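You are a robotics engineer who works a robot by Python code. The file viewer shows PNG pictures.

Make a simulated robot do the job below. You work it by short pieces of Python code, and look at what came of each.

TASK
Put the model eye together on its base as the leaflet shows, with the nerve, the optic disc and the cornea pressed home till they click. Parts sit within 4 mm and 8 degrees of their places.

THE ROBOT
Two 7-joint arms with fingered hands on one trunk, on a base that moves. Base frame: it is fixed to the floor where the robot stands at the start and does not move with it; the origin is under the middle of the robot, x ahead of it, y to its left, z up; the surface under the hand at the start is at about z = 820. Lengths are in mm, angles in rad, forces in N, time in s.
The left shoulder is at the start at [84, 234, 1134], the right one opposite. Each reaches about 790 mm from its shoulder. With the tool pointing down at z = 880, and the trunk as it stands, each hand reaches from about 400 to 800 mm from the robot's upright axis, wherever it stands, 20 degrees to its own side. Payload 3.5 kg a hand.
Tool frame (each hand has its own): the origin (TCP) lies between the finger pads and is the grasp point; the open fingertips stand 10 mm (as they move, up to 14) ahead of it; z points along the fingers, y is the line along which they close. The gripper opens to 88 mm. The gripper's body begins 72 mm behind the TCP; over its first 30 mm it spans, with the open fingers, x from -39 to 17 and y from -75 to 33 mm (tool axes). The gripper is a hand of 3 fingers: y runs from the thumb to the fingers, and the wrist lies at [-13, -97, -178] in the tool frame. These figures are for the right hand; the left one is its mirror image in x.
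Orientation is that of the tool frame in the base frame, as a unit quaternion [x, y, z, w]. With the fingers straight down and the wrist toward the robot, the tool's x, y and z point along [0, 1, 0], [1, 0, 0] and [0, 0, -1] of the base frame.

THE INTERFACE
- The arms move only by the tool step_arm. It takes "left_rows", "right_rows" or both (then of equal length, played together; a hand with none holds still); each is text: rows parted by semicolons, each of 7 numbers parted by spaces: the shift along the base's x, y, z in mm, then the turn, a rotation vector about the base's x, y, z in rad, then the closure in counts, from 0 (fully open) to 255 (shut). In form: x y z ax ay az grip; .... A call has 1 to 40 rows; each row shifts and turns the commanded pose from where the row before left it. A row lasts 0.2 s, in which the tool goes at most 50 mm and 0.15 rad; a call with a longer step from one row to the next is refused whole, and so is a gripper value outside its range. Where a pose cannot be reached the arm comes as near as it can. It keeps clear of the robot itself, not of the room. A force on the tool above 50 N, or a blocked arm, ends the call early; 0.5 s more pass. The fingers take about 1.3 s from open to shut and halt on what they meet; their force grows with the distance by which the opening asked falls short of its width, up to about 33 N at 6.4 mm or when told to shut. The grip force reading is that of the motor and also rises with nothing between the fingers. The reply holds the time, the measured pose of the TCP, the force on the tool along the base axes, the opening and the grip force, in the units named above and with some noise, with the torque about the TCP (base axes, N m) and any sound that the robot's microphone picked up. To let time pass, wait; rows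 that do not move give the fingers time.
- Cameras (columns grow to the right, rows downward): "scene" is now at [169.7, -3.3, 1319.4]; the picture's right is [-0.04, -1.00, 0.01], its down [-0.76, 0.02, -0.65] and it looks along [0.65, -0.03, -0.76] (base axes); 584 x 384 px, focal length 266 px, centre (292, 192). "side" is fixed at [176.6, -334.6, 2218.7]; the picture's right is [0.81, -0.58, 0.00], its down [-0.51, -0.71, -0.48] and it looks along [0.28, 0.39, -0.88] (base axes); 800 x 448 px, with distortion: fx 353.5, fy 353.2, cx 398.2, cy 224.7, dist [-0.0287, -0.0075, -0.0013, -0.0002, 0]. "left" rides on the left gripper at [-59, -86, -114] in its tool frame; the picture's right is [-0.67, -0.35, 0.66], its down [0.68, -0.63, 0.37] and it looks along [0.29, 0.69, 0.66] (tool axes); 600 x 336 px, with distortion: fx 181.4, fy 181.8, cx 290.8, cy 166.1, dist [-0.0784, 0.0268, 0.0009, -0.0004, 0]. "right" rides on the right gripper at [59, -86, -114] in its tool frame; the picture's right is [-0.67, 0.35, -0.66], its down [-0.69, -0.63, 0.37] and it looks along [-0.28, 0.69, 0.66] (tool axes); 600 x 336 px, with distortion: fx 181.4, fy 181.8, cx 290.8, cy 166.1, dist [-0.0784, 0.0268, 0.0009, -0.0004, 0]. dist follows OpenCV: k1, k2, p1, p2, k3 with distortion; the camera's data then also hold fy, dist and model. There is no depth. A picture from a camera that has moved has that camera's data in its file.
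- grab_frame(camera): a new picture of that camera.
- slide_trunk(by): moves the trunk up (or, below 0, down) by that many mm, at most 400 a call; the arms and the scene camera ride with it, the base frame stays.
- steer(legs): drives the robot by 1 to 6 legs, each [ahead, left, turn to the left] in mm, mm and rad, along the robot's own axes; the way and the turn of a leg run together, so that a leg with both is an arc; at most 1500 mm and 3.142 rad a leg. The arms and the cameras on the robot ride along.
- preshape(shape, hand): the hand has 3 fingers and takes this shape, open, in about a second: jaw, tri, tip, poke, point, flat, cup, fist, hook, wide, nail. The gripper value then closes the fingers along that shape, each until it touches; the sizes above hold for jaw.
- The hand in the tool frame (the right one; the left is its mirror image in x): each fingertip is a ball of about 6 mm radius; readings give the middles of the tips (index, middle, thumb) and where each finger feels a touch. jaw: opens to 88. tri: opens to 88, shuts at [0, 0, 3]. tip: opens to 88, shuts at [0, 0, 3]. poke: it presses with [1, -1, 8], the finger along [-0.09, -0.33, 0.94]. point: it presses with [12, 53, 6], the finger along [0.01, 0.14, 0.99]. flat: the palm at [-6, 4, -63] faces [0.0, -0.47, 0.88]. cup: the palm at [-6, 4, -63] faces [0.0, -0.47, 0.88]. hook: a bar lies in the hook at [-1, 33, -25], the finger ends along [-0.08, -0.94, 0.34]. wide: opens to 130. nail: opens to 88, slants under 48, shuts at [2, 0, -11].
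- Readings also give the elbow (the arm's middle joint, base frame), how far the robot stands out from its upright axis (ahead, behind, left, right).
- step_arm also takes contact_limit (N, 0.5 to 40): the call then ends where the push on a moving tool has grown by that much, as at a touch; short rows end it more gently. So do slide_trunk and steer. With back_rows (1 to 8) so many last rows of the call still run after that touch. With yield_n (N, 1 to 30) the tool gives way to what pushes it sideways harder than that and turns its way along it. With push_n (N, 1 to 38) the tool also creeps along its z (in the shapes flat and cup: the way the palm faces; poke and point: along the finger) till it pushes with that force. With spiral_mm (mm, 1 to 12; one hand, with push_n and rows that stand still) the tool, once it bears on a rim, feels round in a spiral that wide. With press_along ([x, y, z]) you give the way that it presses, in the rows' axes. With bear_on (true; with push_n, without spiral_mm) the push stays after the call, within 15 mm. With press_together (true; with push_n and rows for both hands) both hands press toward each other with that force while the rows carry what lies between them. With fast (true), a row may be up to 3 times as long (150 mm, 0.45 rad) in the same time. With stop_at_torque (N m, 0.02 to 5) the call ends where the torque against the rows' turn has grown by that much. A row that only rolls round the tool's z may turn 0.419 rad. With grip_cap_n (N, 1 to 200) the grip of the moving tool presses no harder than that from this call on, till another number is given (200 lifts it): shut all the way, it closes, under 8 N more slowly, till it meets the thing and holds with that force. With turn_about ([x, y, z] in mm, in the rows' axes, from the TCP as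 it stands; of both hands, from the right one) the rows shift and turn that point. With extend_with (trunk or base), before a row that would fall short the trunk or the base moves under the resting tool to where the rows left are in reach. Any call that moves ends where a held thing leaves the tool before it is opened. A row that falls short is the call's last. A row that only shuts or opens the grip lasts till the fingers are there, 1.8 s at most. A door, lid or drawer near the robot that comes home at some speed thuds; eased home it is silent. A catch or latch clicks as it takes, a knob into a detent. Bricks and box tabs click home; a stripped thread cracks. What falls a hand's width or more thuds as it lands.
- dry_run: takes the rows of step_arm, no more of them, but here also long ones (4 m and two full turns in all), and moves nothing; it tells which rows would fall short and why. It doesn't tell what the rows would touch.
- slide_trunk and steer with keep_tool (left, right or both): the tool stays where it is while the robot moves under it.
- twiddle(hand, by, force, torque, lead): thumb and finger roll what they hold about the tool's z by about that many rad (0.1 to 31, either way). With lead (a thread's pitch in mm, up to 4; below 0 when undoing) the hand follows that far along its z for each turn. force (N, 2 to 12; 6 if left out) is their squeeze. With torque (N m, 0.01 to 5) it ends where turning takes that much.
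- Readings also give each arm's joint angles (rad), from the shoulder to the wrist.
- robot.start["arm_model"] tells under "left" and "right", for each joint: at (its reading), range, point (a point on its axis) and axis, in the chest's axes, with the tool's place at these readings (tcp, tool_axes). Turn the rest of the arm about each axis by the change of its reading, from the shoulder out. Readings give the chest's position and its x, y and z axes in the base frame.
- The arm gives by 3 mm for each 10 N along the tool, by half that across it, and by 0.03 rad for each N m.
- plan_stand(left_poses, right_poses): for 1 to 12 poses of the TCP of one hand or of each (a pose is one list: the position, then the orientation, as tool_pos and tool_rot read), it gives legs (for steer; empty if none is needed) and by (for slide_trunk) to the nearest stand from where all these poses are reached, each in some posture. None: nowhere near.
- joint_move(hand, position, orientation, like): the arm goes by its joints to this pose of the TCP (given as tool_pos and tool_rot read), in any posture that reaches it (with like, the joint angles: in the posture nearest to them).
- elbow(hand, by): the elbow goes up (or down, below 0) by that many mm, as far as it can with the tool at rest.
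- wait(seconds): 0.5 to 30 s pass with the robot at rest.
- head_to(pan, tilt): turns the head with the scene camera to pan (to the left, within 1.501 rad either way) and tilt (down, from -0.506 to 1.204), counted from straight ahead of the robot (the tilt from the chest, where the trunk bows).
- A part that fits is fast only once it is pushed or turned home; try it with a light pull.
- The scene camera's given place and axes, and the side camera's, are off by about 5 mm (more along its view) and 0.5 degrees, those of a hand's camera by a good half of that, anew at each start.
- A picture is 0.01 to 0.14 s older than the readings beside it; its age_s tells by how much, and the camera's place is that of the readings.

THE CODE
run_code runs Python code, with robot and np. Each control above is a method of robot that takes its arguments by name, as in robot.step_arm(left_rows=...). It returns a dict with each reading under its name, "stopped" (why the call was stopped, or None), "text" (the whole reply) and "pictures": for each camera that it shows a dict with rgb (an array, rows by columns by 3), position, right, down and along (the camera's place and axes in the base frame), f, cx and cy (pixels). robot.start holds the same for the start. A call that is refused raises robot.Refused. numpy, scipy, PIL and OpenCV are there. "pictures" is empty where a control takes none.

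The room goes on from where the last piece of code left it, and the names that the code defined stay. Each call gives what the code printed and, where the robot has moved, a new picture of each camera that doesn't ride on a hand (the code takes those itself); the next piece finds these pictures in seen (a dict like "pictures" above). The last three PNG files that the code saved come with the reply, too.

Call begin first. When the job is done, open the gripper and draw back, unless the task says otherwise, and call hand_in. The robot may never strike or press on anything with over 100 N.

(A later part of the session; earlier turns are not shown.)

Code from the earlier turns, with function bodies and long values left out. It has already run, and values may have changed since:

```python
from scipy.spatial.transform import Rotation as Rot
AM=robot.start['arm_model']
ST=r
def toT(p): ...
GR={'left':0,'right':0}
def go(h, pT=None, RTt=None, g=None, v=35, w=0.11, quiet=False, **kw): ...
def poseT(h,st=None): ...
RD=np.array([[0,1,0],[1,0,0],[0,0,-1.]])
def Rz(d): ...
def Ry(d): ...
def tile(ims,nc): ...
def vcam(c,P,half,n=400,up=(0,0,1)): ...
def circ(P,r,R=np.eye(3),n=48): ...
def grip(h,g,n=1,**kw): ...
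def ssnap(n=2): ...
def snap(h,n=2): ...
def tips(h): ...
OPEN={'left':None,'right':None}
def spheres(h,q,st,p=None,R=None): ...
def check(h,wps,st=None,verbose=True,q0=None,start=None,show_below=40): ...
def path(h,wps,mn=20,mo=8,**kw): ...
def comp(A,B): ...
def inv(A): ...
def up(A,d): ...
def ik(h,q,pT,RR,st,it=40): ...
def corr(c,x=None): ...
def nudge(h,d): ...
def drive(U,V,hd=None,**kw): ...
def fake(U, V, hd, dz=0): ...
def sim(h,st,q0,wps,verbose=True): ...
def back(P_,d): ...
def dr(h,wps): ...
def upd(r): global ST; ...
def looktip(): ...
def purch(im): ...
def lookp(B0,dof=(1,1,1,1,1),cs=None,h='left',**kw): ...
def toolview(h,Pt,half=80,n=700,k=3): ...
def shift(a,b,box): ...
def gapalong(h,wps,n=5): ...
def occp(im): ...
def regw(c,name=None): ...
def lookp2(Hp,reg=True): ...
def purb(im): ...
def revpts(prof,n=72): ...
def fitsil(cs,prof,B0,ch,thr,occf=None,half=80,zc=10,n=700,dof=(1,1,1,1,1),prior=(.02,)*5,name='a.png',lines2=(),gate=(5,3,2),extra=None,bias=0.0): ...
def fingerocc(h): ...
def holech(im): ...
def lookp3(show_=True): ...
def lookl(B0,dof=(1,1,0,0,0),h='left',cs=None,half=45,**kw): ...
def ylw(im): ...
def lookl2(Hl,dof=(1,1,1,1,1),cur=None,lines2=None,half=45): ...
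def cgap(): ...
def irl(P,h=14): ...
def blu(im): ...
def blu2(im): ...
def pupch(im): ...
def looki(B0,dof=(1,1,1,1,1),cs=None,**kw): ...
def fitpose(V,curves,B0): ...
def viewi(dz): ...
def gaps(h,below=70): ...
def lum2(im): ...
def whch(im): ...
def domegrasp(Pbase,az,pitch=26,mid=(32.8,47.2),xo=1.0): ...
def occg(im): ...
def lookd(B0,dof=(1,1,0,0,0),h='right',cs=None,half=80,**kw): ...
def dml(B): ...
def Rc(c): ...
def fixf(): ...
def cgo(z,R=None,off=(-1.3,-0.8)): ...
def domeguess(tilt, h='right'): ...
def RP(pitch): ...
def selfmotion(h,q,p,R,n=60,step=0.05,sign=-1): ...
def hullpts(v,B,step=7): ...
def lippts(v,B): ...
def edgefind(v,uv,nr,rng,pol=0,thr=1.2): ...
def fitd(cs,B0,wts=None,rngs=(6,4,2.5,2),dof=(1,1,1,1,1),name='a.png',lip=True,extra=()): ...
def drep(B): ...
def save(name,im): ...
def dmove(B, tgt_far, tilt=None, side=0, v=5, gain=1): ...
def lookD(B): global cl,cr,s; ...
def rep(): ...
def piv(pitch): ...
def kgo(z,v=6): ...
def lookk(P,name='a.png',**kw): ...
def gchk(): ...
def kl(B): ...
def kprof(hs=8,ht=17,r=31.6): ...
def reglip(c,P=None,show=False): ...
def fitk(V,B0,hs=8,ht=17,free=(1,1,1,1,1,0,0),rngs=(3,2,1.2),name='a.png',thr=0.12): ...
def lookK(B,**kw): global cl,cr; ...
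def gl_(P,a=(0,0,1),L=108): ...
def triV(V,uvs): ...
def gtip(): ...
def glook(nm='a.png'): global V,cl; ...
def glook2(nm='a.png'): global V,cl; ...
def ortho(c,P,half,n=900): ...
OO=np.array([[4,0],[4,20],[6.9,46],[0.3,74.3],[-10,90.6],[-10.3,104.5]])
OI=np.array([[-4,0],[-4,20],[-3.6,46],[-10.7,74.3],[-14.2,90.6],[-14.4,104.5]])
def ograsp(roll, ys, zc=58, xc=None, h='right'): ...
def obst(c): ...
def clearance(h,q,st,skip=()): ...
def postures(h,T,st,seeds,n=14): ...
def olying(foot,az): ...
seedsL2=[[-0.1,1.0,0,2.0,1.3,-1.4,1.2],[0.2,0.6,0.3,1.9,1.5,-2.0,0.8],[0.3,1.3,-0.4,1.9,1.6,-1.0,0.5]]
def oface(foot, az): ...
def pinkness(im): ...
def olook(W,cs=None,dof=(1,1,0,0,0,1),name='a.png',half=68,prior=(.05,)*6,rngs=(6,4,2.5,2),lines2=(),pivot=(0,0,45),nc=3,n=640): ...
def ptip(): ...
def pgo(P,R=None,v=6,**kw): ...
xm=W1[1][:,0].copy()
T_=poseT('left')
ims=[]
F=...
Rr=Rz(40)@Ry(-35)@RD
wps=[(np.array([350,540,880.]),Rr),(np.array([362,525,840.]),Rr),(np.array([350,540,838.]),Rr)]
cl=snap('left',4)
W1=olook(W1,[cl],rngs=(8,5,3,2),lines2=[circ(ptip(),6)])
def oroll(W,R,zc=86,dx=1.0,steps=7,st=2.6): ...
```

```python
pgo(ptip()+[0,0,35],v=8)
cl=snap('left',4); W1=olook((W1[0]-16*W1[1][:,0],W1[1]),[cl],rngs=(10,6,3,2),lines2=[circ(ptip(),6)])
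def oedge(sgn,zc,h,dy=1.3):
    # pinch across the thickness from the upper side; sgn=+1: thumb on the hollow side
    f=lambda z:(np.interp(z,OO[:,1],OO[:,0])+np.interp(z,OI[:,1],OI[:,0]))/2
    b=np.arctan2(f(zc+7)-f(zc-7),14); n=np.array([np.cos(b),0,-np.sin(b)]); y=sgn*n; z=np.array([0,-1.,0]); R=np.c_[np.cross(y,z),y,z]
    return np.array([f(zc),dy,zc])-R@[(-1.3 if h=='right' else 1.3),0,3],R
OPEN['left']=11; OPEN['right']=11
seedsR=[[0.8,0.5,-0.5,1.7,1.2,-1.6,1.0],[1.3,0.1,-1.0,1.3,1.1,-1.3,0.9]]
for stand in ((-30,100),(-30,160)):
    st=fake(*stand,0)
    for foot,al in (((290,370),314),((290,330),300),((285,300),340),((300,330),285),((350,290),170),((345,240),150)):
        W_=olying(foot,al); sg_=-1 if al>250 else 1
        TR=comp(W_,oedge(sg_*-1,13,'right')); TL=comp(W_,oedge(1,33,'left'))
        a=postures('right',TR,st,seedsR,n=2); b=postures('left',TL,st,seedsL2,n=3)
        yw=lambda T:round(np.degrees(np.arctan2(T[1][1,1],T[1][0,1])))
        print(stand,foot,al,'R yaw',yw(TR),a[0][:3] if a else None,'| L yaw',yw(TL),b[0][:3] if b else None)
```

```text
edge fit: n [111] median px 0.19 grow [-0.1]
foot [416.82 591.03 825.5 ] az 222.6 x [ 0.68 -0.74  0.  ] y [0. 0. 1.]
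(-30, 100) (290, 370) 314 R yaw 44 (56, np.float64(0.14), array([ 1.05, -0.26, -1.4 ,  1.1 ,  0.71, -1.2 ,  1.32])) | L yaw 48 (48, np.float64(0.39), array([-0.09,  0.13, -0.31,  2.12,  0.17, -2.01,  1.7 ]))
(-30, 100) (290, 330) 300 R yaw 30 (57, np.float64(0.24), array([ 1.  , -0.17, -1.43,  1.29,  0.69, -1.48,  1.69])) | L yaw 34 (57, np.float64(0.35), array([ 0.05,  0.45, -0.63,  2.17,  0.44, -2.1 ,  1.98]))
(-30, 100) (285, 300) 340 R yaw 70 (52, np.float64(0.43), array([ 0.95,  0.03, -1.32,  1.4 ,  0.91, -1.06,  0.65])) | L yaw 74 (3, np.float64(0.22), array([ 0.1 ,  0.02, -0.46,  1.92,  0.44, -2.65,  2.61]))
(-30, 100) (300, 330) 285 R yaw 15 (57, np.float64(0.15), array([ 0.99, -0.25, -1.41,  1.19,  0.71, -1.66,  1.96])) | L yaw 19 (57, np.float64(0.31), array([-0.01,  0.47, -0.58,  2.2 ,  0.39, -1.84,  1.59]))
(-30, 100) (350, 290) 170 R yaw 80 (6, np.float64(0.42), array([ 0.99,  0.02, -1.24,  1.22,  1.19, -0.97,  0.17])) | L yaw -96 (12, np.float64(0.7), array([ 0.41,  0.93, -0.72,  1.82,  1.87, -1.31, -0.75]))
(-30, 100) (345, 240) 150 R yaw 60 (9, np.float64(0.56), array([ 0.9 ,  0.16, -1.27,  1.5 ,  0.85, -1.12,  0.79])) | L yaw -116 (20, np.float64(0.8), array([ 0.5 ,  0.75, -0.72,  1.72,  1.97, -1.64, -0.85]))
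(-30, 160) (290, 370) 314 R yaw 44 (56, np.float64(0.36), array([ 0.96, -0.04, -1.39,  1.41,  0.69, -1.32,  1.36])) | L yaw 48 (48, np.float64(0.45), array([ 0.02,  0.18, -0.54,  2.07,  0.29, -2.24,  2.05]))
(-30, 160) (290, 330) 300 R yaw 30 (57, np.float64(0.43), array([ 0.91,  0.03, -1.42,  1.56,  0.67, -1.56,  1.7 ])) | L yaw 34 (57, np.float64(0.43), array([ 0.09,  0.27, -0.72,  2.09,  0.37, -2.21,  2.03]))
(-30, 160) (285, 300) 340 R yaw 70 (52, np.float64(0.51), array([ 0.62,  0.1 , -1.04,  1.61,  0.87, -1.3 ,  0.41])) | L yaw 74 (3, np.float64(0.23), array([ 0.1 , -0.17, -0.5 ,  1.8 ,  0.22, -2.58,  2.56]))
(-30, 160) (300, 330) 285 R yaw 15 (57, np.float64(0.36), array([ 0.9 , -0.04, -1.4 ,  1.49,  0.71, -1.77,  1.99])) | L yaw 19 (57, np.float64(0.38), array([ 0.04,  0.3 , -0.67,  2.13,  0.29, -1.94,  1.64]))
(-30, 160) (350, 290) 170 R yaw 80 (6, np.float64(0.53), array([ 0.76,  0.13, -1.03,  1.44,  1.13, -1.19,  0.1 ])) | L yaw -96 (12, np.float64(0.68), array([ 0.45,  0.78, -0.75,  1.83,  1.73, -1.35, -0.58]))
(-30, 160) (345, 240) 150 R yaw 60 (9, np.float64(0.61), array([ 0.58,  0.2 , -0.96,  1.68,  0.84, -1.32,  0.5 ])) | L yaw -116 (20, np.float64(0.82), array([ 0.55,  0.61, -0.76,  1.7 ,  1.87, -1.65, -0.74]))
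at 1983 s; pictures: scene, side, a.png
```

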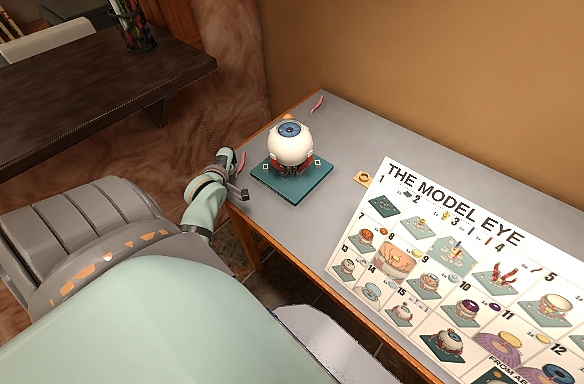

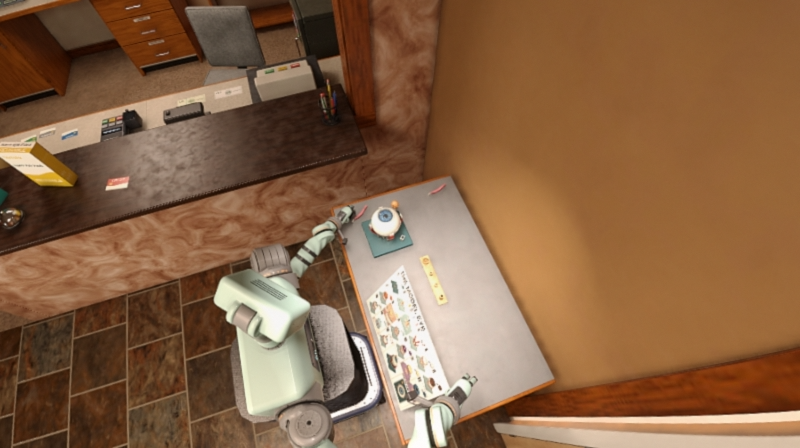

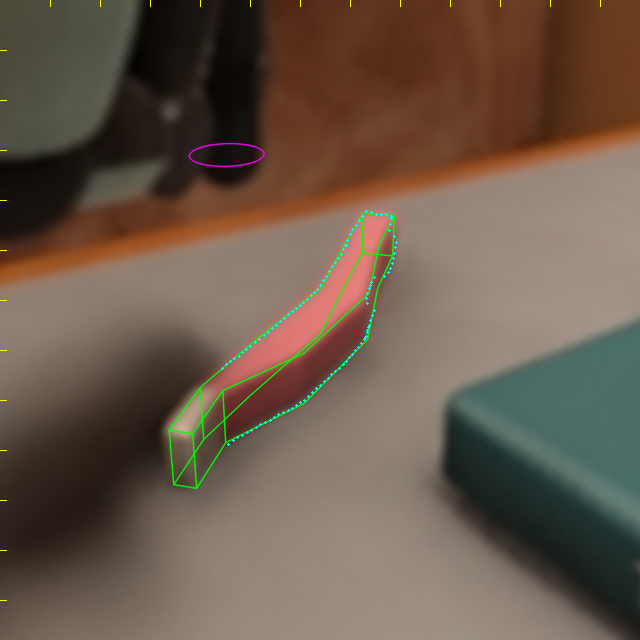

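```python
stH=fake(-30,130,0,0); GRV=oedge(1,13,'right')
def armok(h,T,st,seeds):
    rg=np.array(AM[h]['range']); best=None
    for q0 in seeds:
        q,e=ik(h,q0,T[0],T[1],st,it=30)
        if e>0.004: continue
        m=min(np.minimum(q-rg[:,0],rg[:,1]-q).min(),abs(q[5])-0.1,1.55-q[1]+0.2)
        if best is None or m>best[0]: best=(m,q)
    return best
sR=[[0.9,0.1,-1.3,1.5,0.7,-1.5,1.6],[0.9,0.6,-0.6,1.8,1.0,-1.2,0.5]]; sL=[[0.3,0.6,-0.2,2.0,1.0,-1.6,1.2],[0.7,0.8,-0.5,1.8,1.5,-1.5,0.3]]
import time as _t; t0=_t.time(); RES={1:[],-1:[]}; rs=np.random.RandomState(3); n_=0
while _t.time()-t0<45:
    n_+=1; R=Rot.random(random_state=rs).as_matrix()
    if R[2,2]<-0.1: continue
    Pm=np.array([rs.uniform(350,470),rs.uniform(220,330),rs.uniform(1080,1180)]); W_=(Pm-R@[0,0,40],R)
    TR=comp(W_,GRV)
    if TR[1][2,2]>0.25 or TR[1][1,2]<-0.2: continue
    a=None
    for ys in (1,-1):
        TL=comp(W_,ograsp(52,ys,zc=60,h='left'))
        if TL[1][2,2]>0.25 or TL[1][1,2]>0.4: continue
        a=a or armok('right',TR,stH,sR)
        if not a or a[0]<0.3: break
        b=armok('left',TL,stH,sL)
        if not b or b[0]<0.3: continue
        SA=spheres('right',a[1],stH); SB=spheres('left',b[1],stH)
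        g=min(np.linalg.norm(x-y)-r1-r2 for x,r1,n1 in SA for y,r2,n2 in SB if not(n1=='finger' and n2=='finger'))
        cl_=min(min(v[0] for v in clearance(h,q,stH).values()) for h,q in (('right',a[1]),('left',b[1])))
        RES[ys].append((min(a[0],0.7)+min(b[0],0.7)+min(g,45)/60+min(cl_,70)/70,W_,a,b,g,cl_))
print(n_,{k:len(v) for k,v in RES.items()})
for ys in RES:
    RES[ys].sort(key=lambda x:-x[0])
    for s_,W_,a,b,g,c_ in RES[ys][:5]: print(ys,round(s_,2),W_[0].round(),'x',W_[1][:,0],'y',W_[1][:,1],'z',W_[1][:,2],'R',a[1],'L',b[1],round(g),c_)
```

```text
7959 {1: 191, -1: 156}
1 3.14 [ 355.  285. 1102.] x [-0.23  0.84  0.49] y [-0.23 -0.53  0.81] z [0.94 0.08 0.32] R [ 1.13  0.44 -0.9   1.82  1.57 -0.83 -0.28] L [ 1.36  1.02 -1.52  1.19 -0.51  1.99  0.64] 48 77
1 3.06 [ 339.  277. 1122.] x [-0.18  0.94  0.28] y [-0.3  -0.33  0.9 ] z [0.94 0.08 0.34] R [ 1.22  0.36 -0.83  1.9   1.49 -1.25  0.1 ] L [ 1.14  0.96 -1.14  1.21 -0.66  2.1   0.61] 48 77
1 3.04 [ 405.  237. 1113.] x [-0.34  0.93  0.17] y [-0.4  -0.3   0.86] z [0.85 0.22 0.48] R [ 1.25  0.47 -0.83  1.74  1.7  -1.21 -0.36] L [ 1.18  0.77 -1.03  0.93 -0.77  2.1   0.5 ] 48 62
1 3.02 [ 382.  213. 1121.] x [-0.43  0.87  0.24] y [-0.22 -0.36  0.91] z [0.88 0.34 0.35] R [ 1.21  0.49 -0.75  1.7   2.02 -1.34 -0.48] L [ 1.06  0.91 -1.    1.28 -0.48  1.63  0.81] 48 61
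1 2.99 [ 387.  257. 1114.] x [-0.6   0.74  0.3 ] y [-0.15 -0.48  0.87] z [0.79 0.47 0.4 ] R [ 1.28  0.39 -0.83  1.48  2.22 -1.29 -0.84] L [ 0.99  1.14 -1.02  1.46 -0.35  1.42  0.83] 48 70
-1 3.15 [ 440.  284. 1098.] x [-0.35  0.83 -0.44] y [-0.76  0.03  0.65] z [0.55 0.56 0.62] R [ 1.7   0.3  -1.27  1.52  1.52 -1.26 -0.35] L [ 0.58  0.44  0.26  1.75  1.97 -1.93  2.08] 53 104
-1 3.15 [ 443.  310. 1068.] x [-0.01  1.    0.04] y [-0.79 -0.04  0.62] z [ 0.62 -0.02  0.78] R [ 1.68  0.33 -1.5   1.69  0.74 -1.    0.64] L [ 0.87  0.7  -0.14  1.54  2.12 -2.13  1.93] 53 96
-1 3.13 [ 416.  281. 1050.] x [-0.13  0.91 -0.38] y [-0.84  0.1   0.53] z [0.53 0.39 0.75] R [ 1.69  0.28 -1.47  1.73  1.08 -1.28  0.22] L [ 0.5   0.52  0.13  1.77  2.01 -1.81  1.76] 53 77
-1 3.13 [ 414.  293. 1143.] x [-0.28  0.91 -0.29] y [-0.77 -0.04  0.64] z [0.57 0.4  0.72] R [ 1.82  0.4  -1.31  1.69  1.43 -1.12 -0.09] L [ 0.69  0.66  0.15  1.84  2.12 -2.    2.25] 53 95
-1 3.12 [ 431.  239. 1076.] x [-0.09  0.81 -0.57] y [-0.92  0.16  0.37] z [0.39 0.56 0.73] R [ 1.8   0.35 -1.54  1.82  1.14 -1.39  0.15] L [ 0.46  0.75 -0.15  1.81  2.05 -1.1   1.38] 53 68
at 1983 s; pictures: none, as the robot has not moved
```

```python
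OPEN['left']=None; OPEN['right']=None
def opress(W,R,zc=72):
    xc=(np.interp(zc,OO[:,1],OO[:,0])+np.interp(zc,OI[:,1],OI[:,0]))/2
    P=W[0]+W[1]@[xc,0,zc]; P[2]=831+6.5
    pgo(P+[0,0,14],R,v=10); pgo(P+[0,0,3.5],R,v=4)
    d=P-ptip(); nudge('left',[d[0],d[1],0])
    for i in range(9):
        nudge('left',[0,0,-0.9]); F=toT(ST['left_mean force'])
        if F[2]>1.5: break
    print('tip',(ptip()-W[0])@W[1],F)
opress(W1,Rr)
dd=Rz(230)@[10,0,0]
for i in range(6):
    nudge('left',dd); F=toT(ST['left_mean force']); print(ptip(),F)
    if F[2]>6: nudge('left',[0,0,0.8])
    if F[2]<0.8: nudge('left',[0,0,-0.8])
pgo(ptip()+[0,0,35],v=8); print(gaps('left'))
cl=snap('left',4); W1=olook((W1[0]+6*dd,W1[1]),[cl],rngs=(10,6,3,2),lines2=[circ(ptip(),6)])
```

```text
tip [-3.34 11.22 72.01] [0.24 0.34 2.36]
[351.69 534.82 835.59] [0.67 0.55 6.06]
[343.58 524.29 836.84] [0.35 0.62 5.2 ]
[337.12 514.47 837.67] [0.37 0.45 5.62]
[329.22 506.94 836.47] [0.89 0.94 6.04]
[322.5  497.79 836.78] [0.82 0.37 3.3 ]
[317.42 493.95 836.38] [0.42 0.49 2.41]
{'sock': (61, 'finger')}
edge fit: n [106] median px 0.18 grow [-0.15]
foot [368.63 546.27 825.5 ] az 228.3 x [ 0.75 -0.67  0.  ] y [0. 0. 1.]
at 2000 s; pictures: scene, side, a.png
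```

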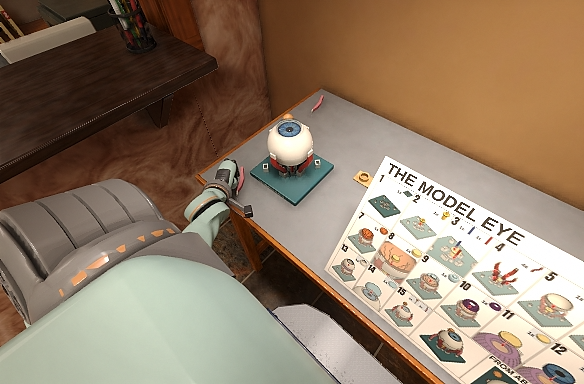

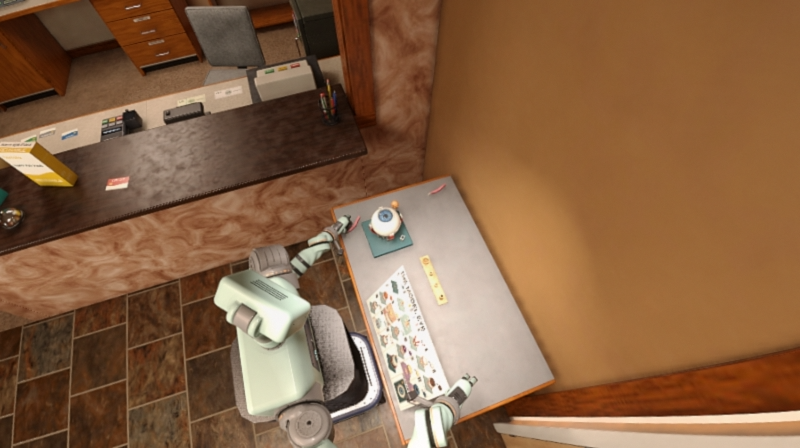

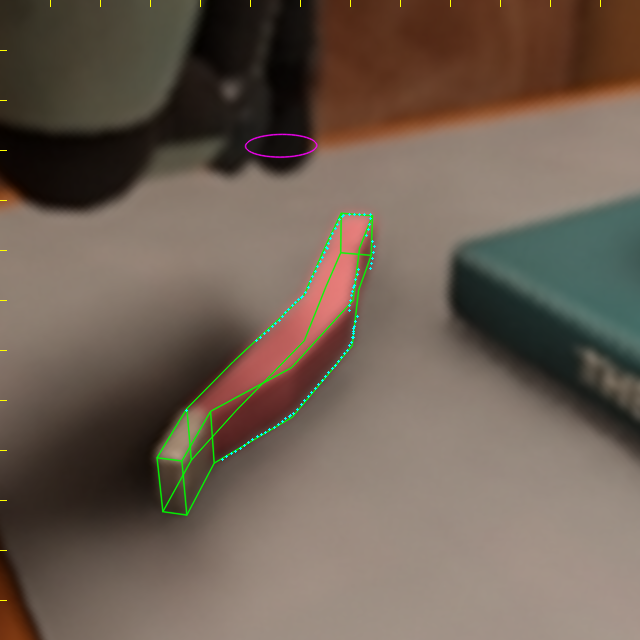

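```python
Tg=comp(W1,oedge(1,60,'left')); print(Tg[0],np.degrees(np.arctan2(Tg[1][1,1],Tg[1][0,1])))
go('left',np.array([315,505,915.]),Rz(10)@Ry(-15)@RD,v=12,w=0.07,quiet=True); print(gaps('left'))
upd(robot.preshape(shape='jaw',hand='left')); GR['left']=0; grip('left',170,1)
wps=[up(Tg,70),up(Tg,22)]
check('left',wps+[Tg],show_below=70); dr('left',wps+[Tg])
path('left',wps,mn=30,v=12,w=0.07); print(gaps('left'))
cl=snap('left',4); W1=olook(W1,[cl],rngs=(5,3,2),lines2=[circ(t,6) for t in tips('left')])
```

```text
[326.33 501.91 829.8 ] -55.33692651708227
{}
[326. 502. 900.] ik 0.229 {'counter': (31, 'wrist'), 'sock': (49, 'finger'), 'mS': (55, 'finger'), 'eye': (52, 'finger')} elb [  74.  540. 1275.] q [ 0.14  1.78 -0.86  1.62 -0.58  0.81  1.13]
[326. 502. 852.] ik 0.000 {'counter': (31, 'wrist'), 'sock': (27, 'finger'), 'mS': (55, 'finger'), 'eye': (55, 'finger'), 'ftable': (22, 'finger')} elb [  79.  542. 1233.] q [ 0.16  1.64 -0.9   1.52 -0.65  0.79  1.12]
[326. 502. 830.] ik 0.001 {'counter': (31, 'wrist'), 'table': (57, 'knuckle'), 'sock': (23, 'finger'), 'mS': (54, 'finger'), 'eye': (66, 'knuckle'), 'ftable': (0, 'finger')} elb [  82.  541. 1214.] q [ 0.17  1.57 -0.91  1.47 -0.67  0.79  1.11]
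every row is in reach
[326. 502. 900.] ik 0.229 {'counter': (31, 'wrist')} elb [  74.  540. 1275.] q [ 0.14  1.78 -0.86  1.62 -0.58  0.81  1.13]
[326. 502. 852.] ik 0.000 {'counter': (31, 'wrist'), 'sock': (27, 'finger'), 'ftable': (22, 'finger')} elb [  79.  542. 1233.] q [ 0.16  1.64 -0.9   1.52 -0.65  0.79  1.12]
Traceback (most recent call last):
  File "code445", line 6, in <module>
    path('left',wps,mn=30,v=12,w=0.07); print(gaps('left'))
    ~~~~^^^^^^^^^^^^^^^^^^^^^^^^^^^^^^
  File "code58", line 42, in path
    assert safe(h,wps,mn,mo),'unsafe'
           ~~~~^^^^^^^^^^^^^
AssertionError: unsafe
at 2005 s; pictures: scene, side
```

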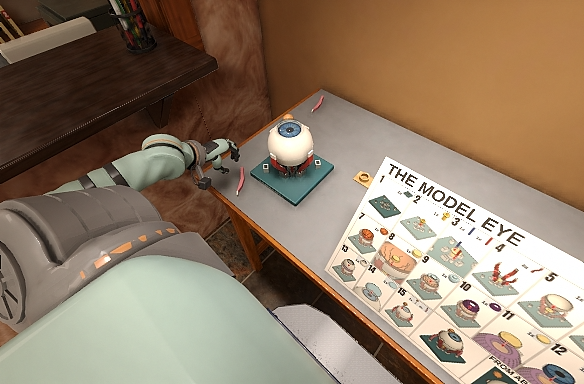

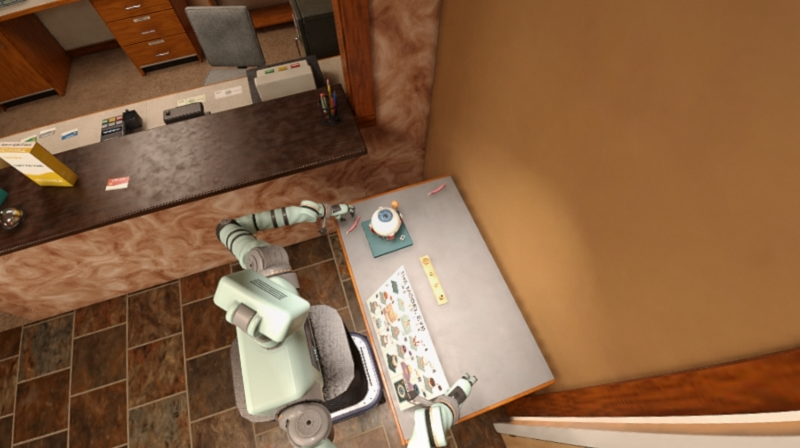

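```python
print(toT(ST['left_elbow']),ST['left_joint angles'])
r=upd(robot.elbow(hand='left',by=-130)); print(toT(ST['left_elbow']),ST['left_joint angles'],gaps('left',120))
Tg2=(Tg[0],Rz(8)@Tg[1]); wps=[up(Tg2,70),up(Tg2,22)]
check('left',wps+[Tg2],show_below=70); dr('left',wps+[Tg2])
```

```text
[-109.15  477.82 1106.6 ] [-0.696, 0.902, 0.398, 2.124, 0.888, -0.696, 0.559]
[-69.23 364.48 979.  ] [-0.387, 0.372, 0.681, 2.142, 1.173, -1.25, 0.099] {'sock': (78, 'finger'), 'mW': (98, 'finger'), 'mS': (82, 'finger'), 'eye': (77, 'finger')}
[326. 502. 900.] ik 0.000 {'counter': (38, 'wrist'), 'sock': (49, 'finger'), 'mS': (54, 'finger'), 'eye': (51, 'finger')} elb [  -4.  487. 1061.] q [-0.24  0.91  0.44  1.66  2.03 -1.66 -0.6 ]
[326. 502. 852.] ik 0.000 {'counter': (38, 'wrist'), 'sock': (27, 'finger'), 'mS': (54, 'finger'), 'eye': (54, 'finger'), 'ftable': (22, 'finger')} elb [   2.  470. 1037.] q [-0.2   0.82  0.4   1.56  1.94 -1.63 -0.71]
[326. 502. 830.] ik 0.002 {'counter': (38, 'wrist'), 'table': (57, 'knuckle'), 'sock': (23, 'finger'), 'mS': (54, 'finger'), 'eye': (65, 'knuckle'), 'ftable': (0, 'finger')} elb [   6.  461. 1027.] q [-0.18  0.78  0.39  1.51  1.9  -1.61 -0.77]
every row is in reach
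at 2006 s; pictures: scene, side
```

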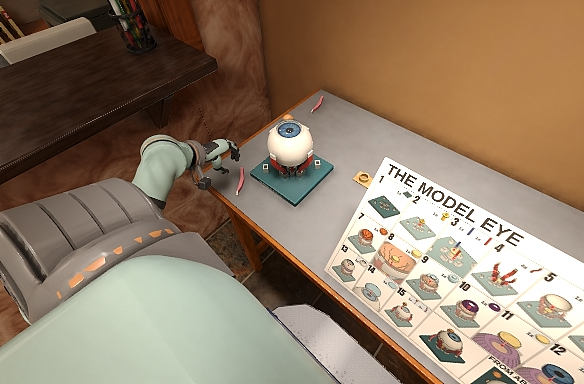

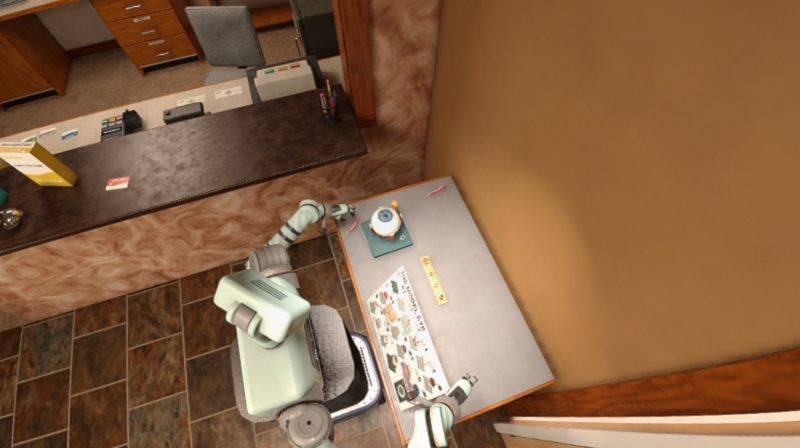

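```python
path('left',wps,mn=30,v=10,w=0.06); print(gaps('left'),ST['left_joint angles'])
cl=snap('left',4); W1=olook(W1,[cl],rngs=(5,3,2),lines2=[circ(t,6) for t in tips('left')])
```

```text
left T [325.15 502.86 852.4 ] F [0.19 0.06 0.1 ] open 30.6 gf 0.0 elb [   5.  468. 1034.]  ['stops so far: 1']
{'counter': (37, 'wrist'), 'sock': (32, 'finger'), 'mS': (57, 'finger'), 'eye': (67, 'knuckle')} [-0.201, 0.808, 0.415, 1.573, 1.934, -1.644, -0.703]
edge fit: n [56] median px 0.22 grow [-0.33]
foot [368.76 543.42 825.5 ] az 227.8 x [ 0.74 -0.67  0.  ] y [0. 0. 1.]
at 2012 s; pictures: scene, side, a.png
```

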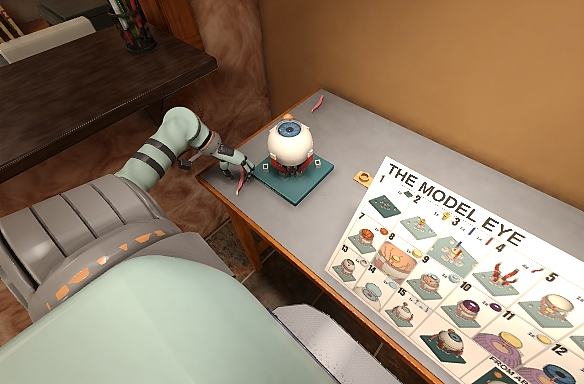

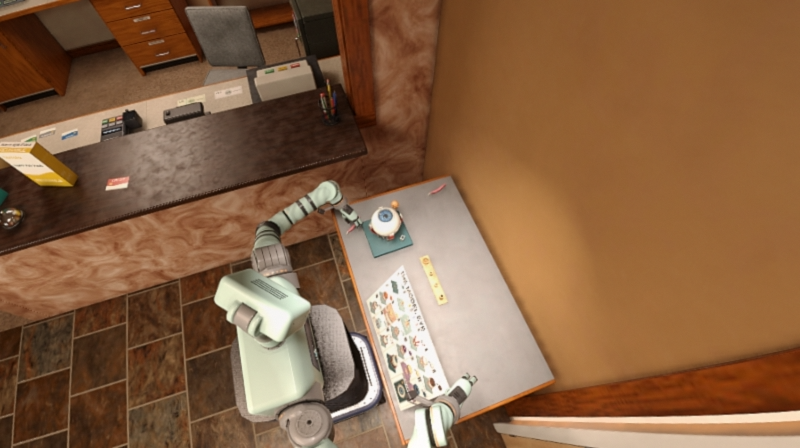

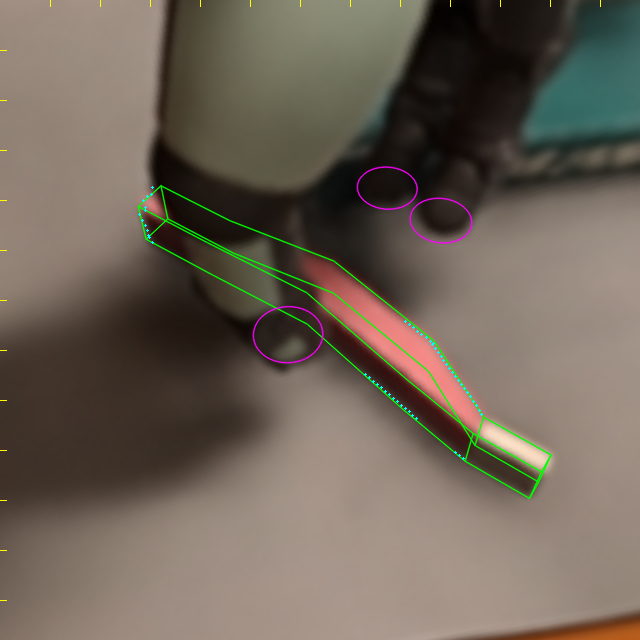

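```python
def tablepick(h,T,cap=7):
    go(h,np.r_[T[0][:2],834.5],T[1],v=5,quiet=True)
    d=T[0]-poseT(h)[0]; nudge(h,[d[0],d[1],-1.2])
    for i in range(6):
        if poseT(h)[0][2]<830.9: break
        nudge(h,[0,0,-1.0]); F=toT(ST[h+'_mean force'])
        if F[2]>1.0: nudge(h,[0,0,0.8]); break
    print('at',poseT(h)[0]-T[0],toT(ST[h+'_mean force']),ST.get(h+'_touch'))
    grip(h,255,3,grip_cap_n=cap); print(ST[h+'_opening'],ST[h+'_finger_force'],ST[h+'_fingertips'],ST.get(h+'_touch'))
    for i in range(2): nudge(h,[0,0,4])
    print(ST[h+'_opening'],ST[h+'_finger_force'],ST[h+'_fingertips'],ST.get(h+'_touch'))
Tg=comp(W1,oedge(1,60,'left')); tablepick('left',(Tg[0],Rz(8)@Tg[1]))
GL=oedge(1,60,'left'); W1=comp(poseT('left'),inv(GL))
cl=snap('left',4); s=ssnap(4); W1=olook(W1,[cl,s],dof=(1,1,1,1,1,1),prior=(.2,)*6,rngs=(5,3,2),lines2=[circ(t,6) for t in tips('left')])
```

```text
at [ 1.16  2.37 -0.5 ] [-0.07  0.44  0.98] [[-7.9, 20.9, 9.8], None, [-3.6, -24.2, 9.6]]
8.5 0.1 [[-4.6, 9.8, 3.2], [8.9, 7.9, 2.2], [-0.3, -14.0, 3.6]] [None, [8.8, 2.4, 2.5], [-2.5, -16.1, 10.4]]
3.1 6.5 [[-4.2, 7.8, 3.6], [9.2, 6.3, 3.4], [-0.8, -10.6, 3.3]] [[-5.3, 4.0, 2.8], [8.2, 1.9, 4.0], [0.9, -7.7, 2.5]]
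edge fit: n [49, 22] median px 0.16 grow [-0.27 -2.03]
foot [356.39 552.11 830.05] az 238.1 x [ 0.83 -0.53 -0.19] y [ 0.2  -0.03  0.98]
at 2020 s; pictures: scene, side, a.png
```

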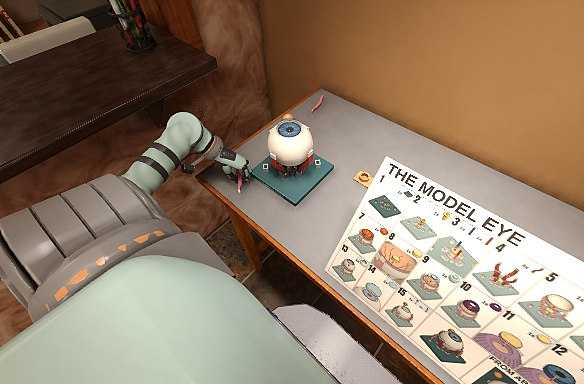

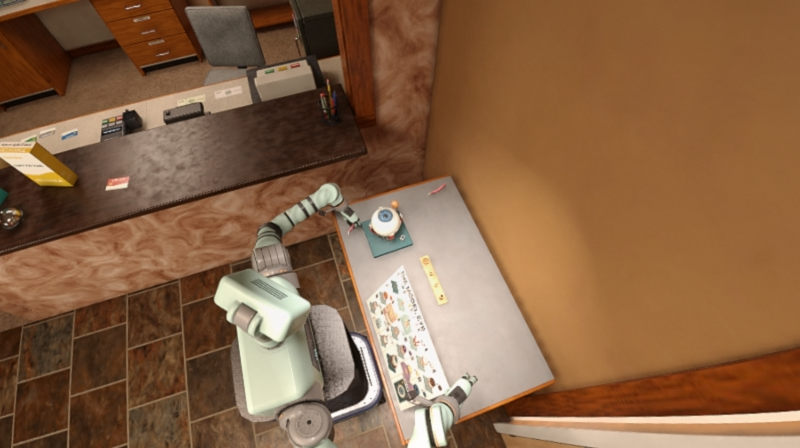

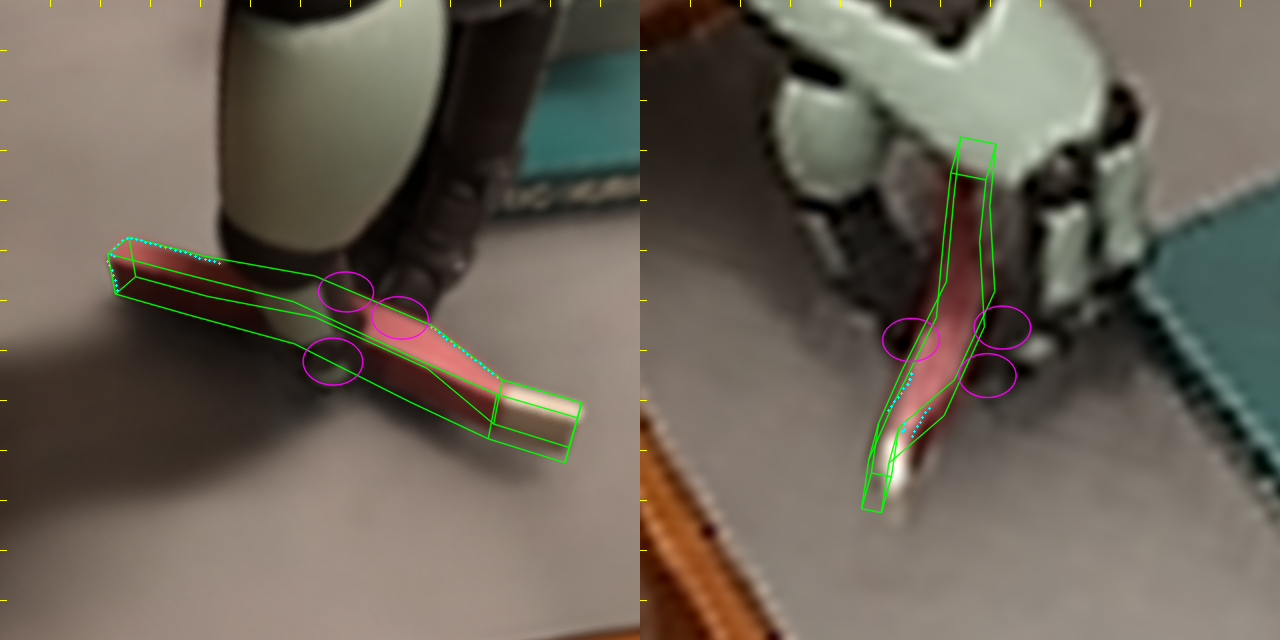

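```python
p,R=poseT('left')
wps=[(np.r_[p[:2]+[-10,-5],880],R),(np.array([312,440,890.]),Rz(-15)@RD),(np.array([322,350,890.]),Rz(5)@RD)]
check('left',wps,show_below=70); dr('left',wps)
WS=olying([295,335],300); Tl=comp(WS,GL); print(Tl[0],np.degrees(np.arctan2(Tl[1][1,1],Tl[1][0,1])))
sim('left',fake(-35,130,0),ST['left_joint angles'],[up(Tl,50),Tl])
print(ST['right_joint angles'],poseT('right')[0],ST['stands out'])
```

```text
[316. 496. 880.] ik 0.000 {'counter': (40, 'wrist'), 'sock': (37, 'finger'), 'mS': (63, 'knuckle'), 'eye': (65, 'knuckle'), 'ftable': (21, 'finger')} elb [ -11.  479. 1046.] q [-0.26  0.86  0.44  1.67  1.99 -1.66 -0.63]
[312. 440. 890.] ik 0.000 {'counter': (62, 'wrist'), 'sock': (49, 'finger'), 'mS': (38, 'knuckle'), 'eye': (53, 'knuckle'), 'ftable': (52, 'finger')} elb [ -61.  440. 1022.] q [-0.4   0.68  0.43  2.1   1.44 -1.4   0.07]
[322. 350. 890.] ik 0.000 {'sock': (43, 'finger'), 'mS': (30, 'finger'), 'eye': (48, 'knuckle'), 'ftable': (60, 'finger')} elb [-47. 378. 973.] q [-0.33  0.45  0.19  2.38  0.91 -1.63  0.71]
every row is in reach
[323.86 280.92 829.8 ] 16.393287856798974
[324. 281. 880.] ik 0.000 {'counter': (-53, 'wrist'), 'sock': (39, 'finger'), 'ftable': (10, 'finger')} elb [-25. 321. 931.] q [-0.09 -0.13 -0.34  2.23  0.11 -1.86  1.  ]
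[324. 281. 830.] ik 0.000 {'ftable': (0, 'finger')} elb [-36. 349. 929.] q [-0.12 -0.04 -0.38  2.1   0.06 -1.67  1.05]
[1.478, 1.768, -1.101, 2.276, 1.768, -1.063, 0.972] [ 440.22 -261.76 1197.5 ] [482.0, 260.0, 634.0, 589.0]
at 2020 s; pictures: scene, side
```

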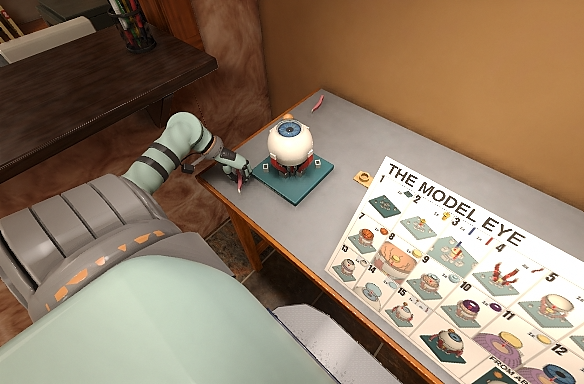

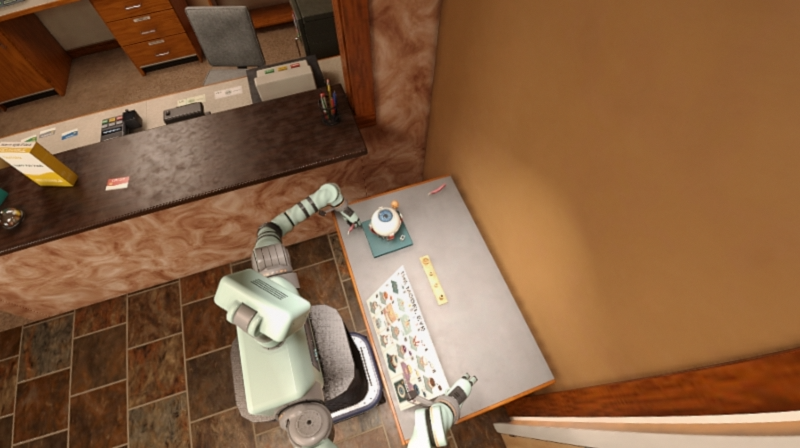

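```python
path('left',wps,mn=28,v=14,w=0.06); print(gaps('left'),ST.get('left_touch'))
drive(-33,128); print(poseT('left')[0],gaps('left'),gaps('right'),ST.get('left_touch'))
upd(robot.head_to(pan=0.4,tilt=1.0))
wps=[(np.array([315,380,890.]),Rz(10)@RD),up(Tl,50),up(Tl,12)]
check('left',wps,show_below=60); dr('left',wps)
```

```text
left T [320.1  350.02 889.5 ] F [-0.73 -0.01 -0.2 ] open 4.4 gf 6.8 elb [-48. 371. 972.]  ['left_touch: [[-4.9, 3.7, 3.2], [9.0, 2.3, 4.7], [-0.2, -6.6, 3.0]]', 'stops so far: 1']
{'sock': (55, 'finger'), 'mS': (53, 'finger'), 'eye': (61, 'finger')} [[-4.9, 3.7, 3.2], [9.0, 2.3, 4.7], [-0.2, -6.6, 3.0]]
robot [-40.23 126.07  -0.5 ]  ['left_touch: [[-4.9, 4.0, 2.9], [8.7, 2.0, 3.8], [0.5, -6.5, 3.0]]', 'stops so far: 1']
[272.73 473.78 889.2 ] {} {} [[-4.9, 4.0, 2.9], [8.7, 2.0, 3.8], [0.5, -6.5, 3.0]]
[315. 380. 890.] ik 0.000 {'sock': (48, 'finger'), 'mS': (38, 'finger'), 'eye': (53, 'knuckle'), 'ftable': (59, 'finger')} elb [-36. 424. 938.] q [-0.13  0.2  -0.08  2.36  0.59 -1.87  0.92]
[324. 281. 880.] ik 0.000 {'sock': (51, 'finger'), 'mS': (46, 'finger'), 'eye': (58, 'knuckle'), 'ftable': (50, 'finger')} elb [-18. 351. 931.] q [-0.07 -0.01 -0.38  2.25  0.21 -1.93  1.14]
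[324. 281. 842.] ik 0.000 {'ftable': (12, 'finger')} elb [-26. 373. 931.] q [-0.09  0.06 -0.42  2.16  0.16 -1.78  1.18]
every row is in reach
at 2029 s; pictures: scene, side
```

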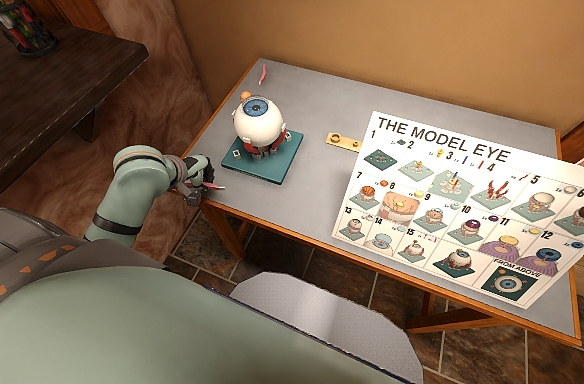

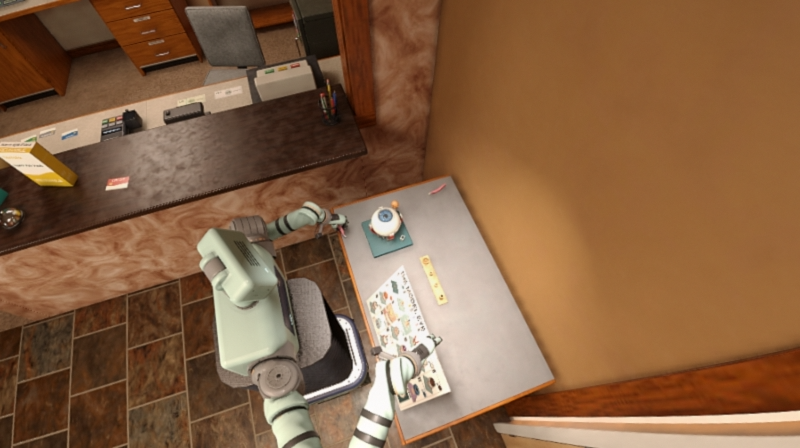

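```python
def tableput(h,T,g=185):
    go(h,np.r_[T[0][:2],835.],T[1],v=4,quiet=True,contact_limit=2.5)
    for i in range(6):
        if poseT(h)[0][2]<831.2: break
        nudge(h,[0,0,-1.0]); F=toT(ST[h+'_mean force'])
        if F[2]>0.9: nudge(h,[0,0,0.8]); break
    print('put at',poseT(h)[0],toT(ST[h+'_mean force']))
    grip(h,g,2); p,R=poseT(h); go(h,p+[0,0,45],R,v=8,quiet=True)
path('left',wps,mn=28,v=14,w=0.06)
tableput('left',Tl)
cl=snap('left',4); W1=olook(WS,[cl],rngs=(8,5,3,2))
wl3=[(np.array([325,330,1000.]),Rz(5)@Ry(-10)@RD),(np.array([380,470,1080.]),Rz(-20)@Ry(-20)@RD)]
check('left',wl3,show_below=70)
qR0=np.array(ST['right_joint angles']); print(qR0,poseT('right')[0])
```

```text
left T [322.24 281.12 842.2 ] F [ 0.55  0.27 -0.5 ] open 3.8 gf 6.9 elb [  9. 437. 937.]  ['left_touch: [[-5.2, 3.1, 3.4], [8.6, 2.1, 3.6], [0.0, -8.0, 3.9]]', 'stops so far: 1']
put at [324.3  282.98 830.3 ] [ 0.07 -0.04 -0.26]
edge fit: n [106] median px 0.21 grow [-0.55]
foot [290.19 333.04 825.5 ] az 304.5 x [0.82 0.57 0.  ] y [0. 0. 1.]
[ 325.  330. 1000.] ik 0.155 {'eye': (64, 'finger'), 'ftable': (64, 'finger')} elb [ 42. 257. 953.] q [ 0.14 -0.35 -0.    2.46  0.33 -2.13  0.53]
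[ 380.  470. 1080.] ik 0.165 {'mS': (52, 'finger'), 'eye': (44, 'finger')} elb [  32.  614. 1397.] q [-0.    2.19 -0.39  2.28  2.58  0.21 -0.75]
[ 1.48  1.77 -1.1   2.28  1.77 -1.06  0.97] [ 393.85 -141.04 1197.5 ]
at 2043 s; pictures: scene, side, a.png
```

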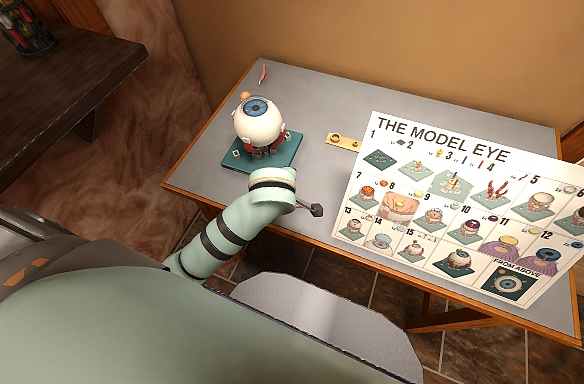

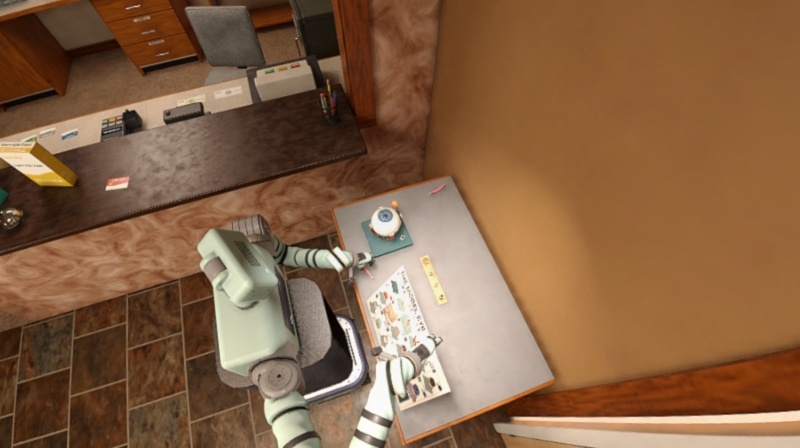

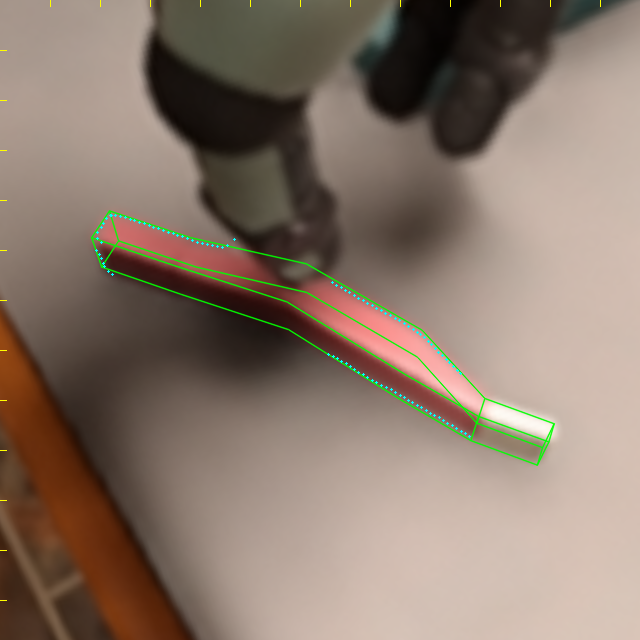

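```python
def frame(x,z):
    z=np.array(z,float); z/=np.linalg.norm(z); x=np.array(x,float); x-=z*(x@z); x/=np.linalg.norm(x); return np.c_[x,np.cross(z,x),z]
WH=(np.array([425,285,1075.]),frame([-0.1,0.95,-0.2],[0.58,0.2,0.77]))
GT=ograsp(52,-1,zc=60,h='left'); TLh=comp(WH,GT); TRh=comp(WH,GRV)
wl3=[(np.array([385,285,950.]),Rz(10)@RD),(np.array([470,310,1080.]),Rz(5)@RD),(np.array([470,440,1160.]),TLh[1])]
check('left',wl3+[back(TLh,60),TLh],show_below=70); dr('left',wl3+[back(TLh,60),TLh])
TR=comp(W1,GRV); print(TR[0],np.degrees(np.arctan2(TR[1][1,1],TR[1][0,1])))
wr3=[(np.array([420,100,1200.]),Rz(35)@Ry(-10)@RD),(np.array([400,280,1120.]),Rz(38)@RD),(np.array([320,310,960.]),TR[1]),up(TR,25)]
check('right',wr3+[TR,up(TR,80),(np.array([370,290,1000.]),TR[1]),TRh],show_below=70); dr('right',wr3+[TR,up(TR,80),(np.array([370,290,1000.]),TR[1]),TRh])
```

```text
[385. 285. 950.] ik 0.000 {'sock': (68, 'finger'), 'mE': (50, 'finger'), 'eye': (60, 'finger'), 'ftable': (61, 'finger')} elb [ 90. 378. 944.] q [ 0.28  0.09 -0.27  2.21  0.66 -2.29  1.3 ]
[ 470.  310. 1080.] ik 0.000 {'mE': (47, 'finger'), 'eye': (58, 'finger')} elb [ 213.  316. 1019.] q [ 0.77 -0.06  0.15  2.    0.94 -2.71  1.2 ]
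[ 470.  440. 1160.] ik 0.001 {} elb [ 309.  354. 1322.] q [ 1.89  0.3   2.15  1.37 -0.04 -2.8   0.8 ]
[ 480.  351. 1144.] ik 0.000 {} elb [ 301.  275. 1306.] q [ 1.92  0.04  2.15  1.55  0.03 -2.7   0.78]
[ 462.  298. 1124.] ik 0.000 {} elb [ 283.  223. 1293.] q [ 1.94 -0.15  2.18  1.71  0.07 -2.67  0.74]
every row is in reach
[296.81 323.4  829.8 ] 34.46017386301051
[ 420.  100. 1200.] ik 0.000 {} elb [ 260. -261. 1333.] q [ 1.72  0.98 -1.17  2.05  1.61 -1.31  1.35]
[ 400.  280. 1120.] ik 0.000 {} elb [ 305.  -75. 1309.] q [ 1.81  0.34 -1.32  1.58  1.59 -1.37  1.44]
[320. 310. 960.] ik 0.000 {} elb [ 298.  -24. 1223.] q [ 1.62  0.1  -1.57  1.65  1.2  -1.38  1.9 ]
[297. 323. 855.] ik 0.000 {'sock': (55, 'finger'), 'ftable': (25, 'finger')} elb [ 273.    2. 1152.] q [ 1.43 -0.07 -1.73  1.46  0.96 -1.28  1.95]
[297. 323. 830.] ik 0.001 {'table': (57, 'knuckle'), 'sock': (53, 'finger'), 'ftable': (0, 'finger')} elb [ 266.    5. 1137.] q [ 1.38 -0.1  -1.77  1.39  0.9  -1.23  1.94]
[297. 323. 910.] ik 0.002 {'sock': (54, 'finger'), 'ftable': (16, 'finger')} elb [ 285.   -4. 1186.] q [ 1.53 -0.01 -1.64  1.58  1.08 -1.37  1.96]
[ 370.  290. 1000.] ik 0.000 {'eye': (67, 'finger')} elb [ 307.  -53. 1247.] q [ 1.66  0.21 -1.5   1.62  1.29 -1.31  1.71]
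[ 428.  288. 1087.] ik 0.002 {} elb [ 300.  -64. 1326.] q [ 1.9   0.33 -1.63  1.72  1.   -0.97  0.49]
right hand would fall short: row 3, 4, 5, 6, 7 (row 3: the arm would meet the other arm; short by 28.0 mm and 0.017 rad; another posture of the arm reaches the last pose; with extend_with the robot looks for a place from which the rows are in reach)
at 2043 s; pictures: scene, side
```

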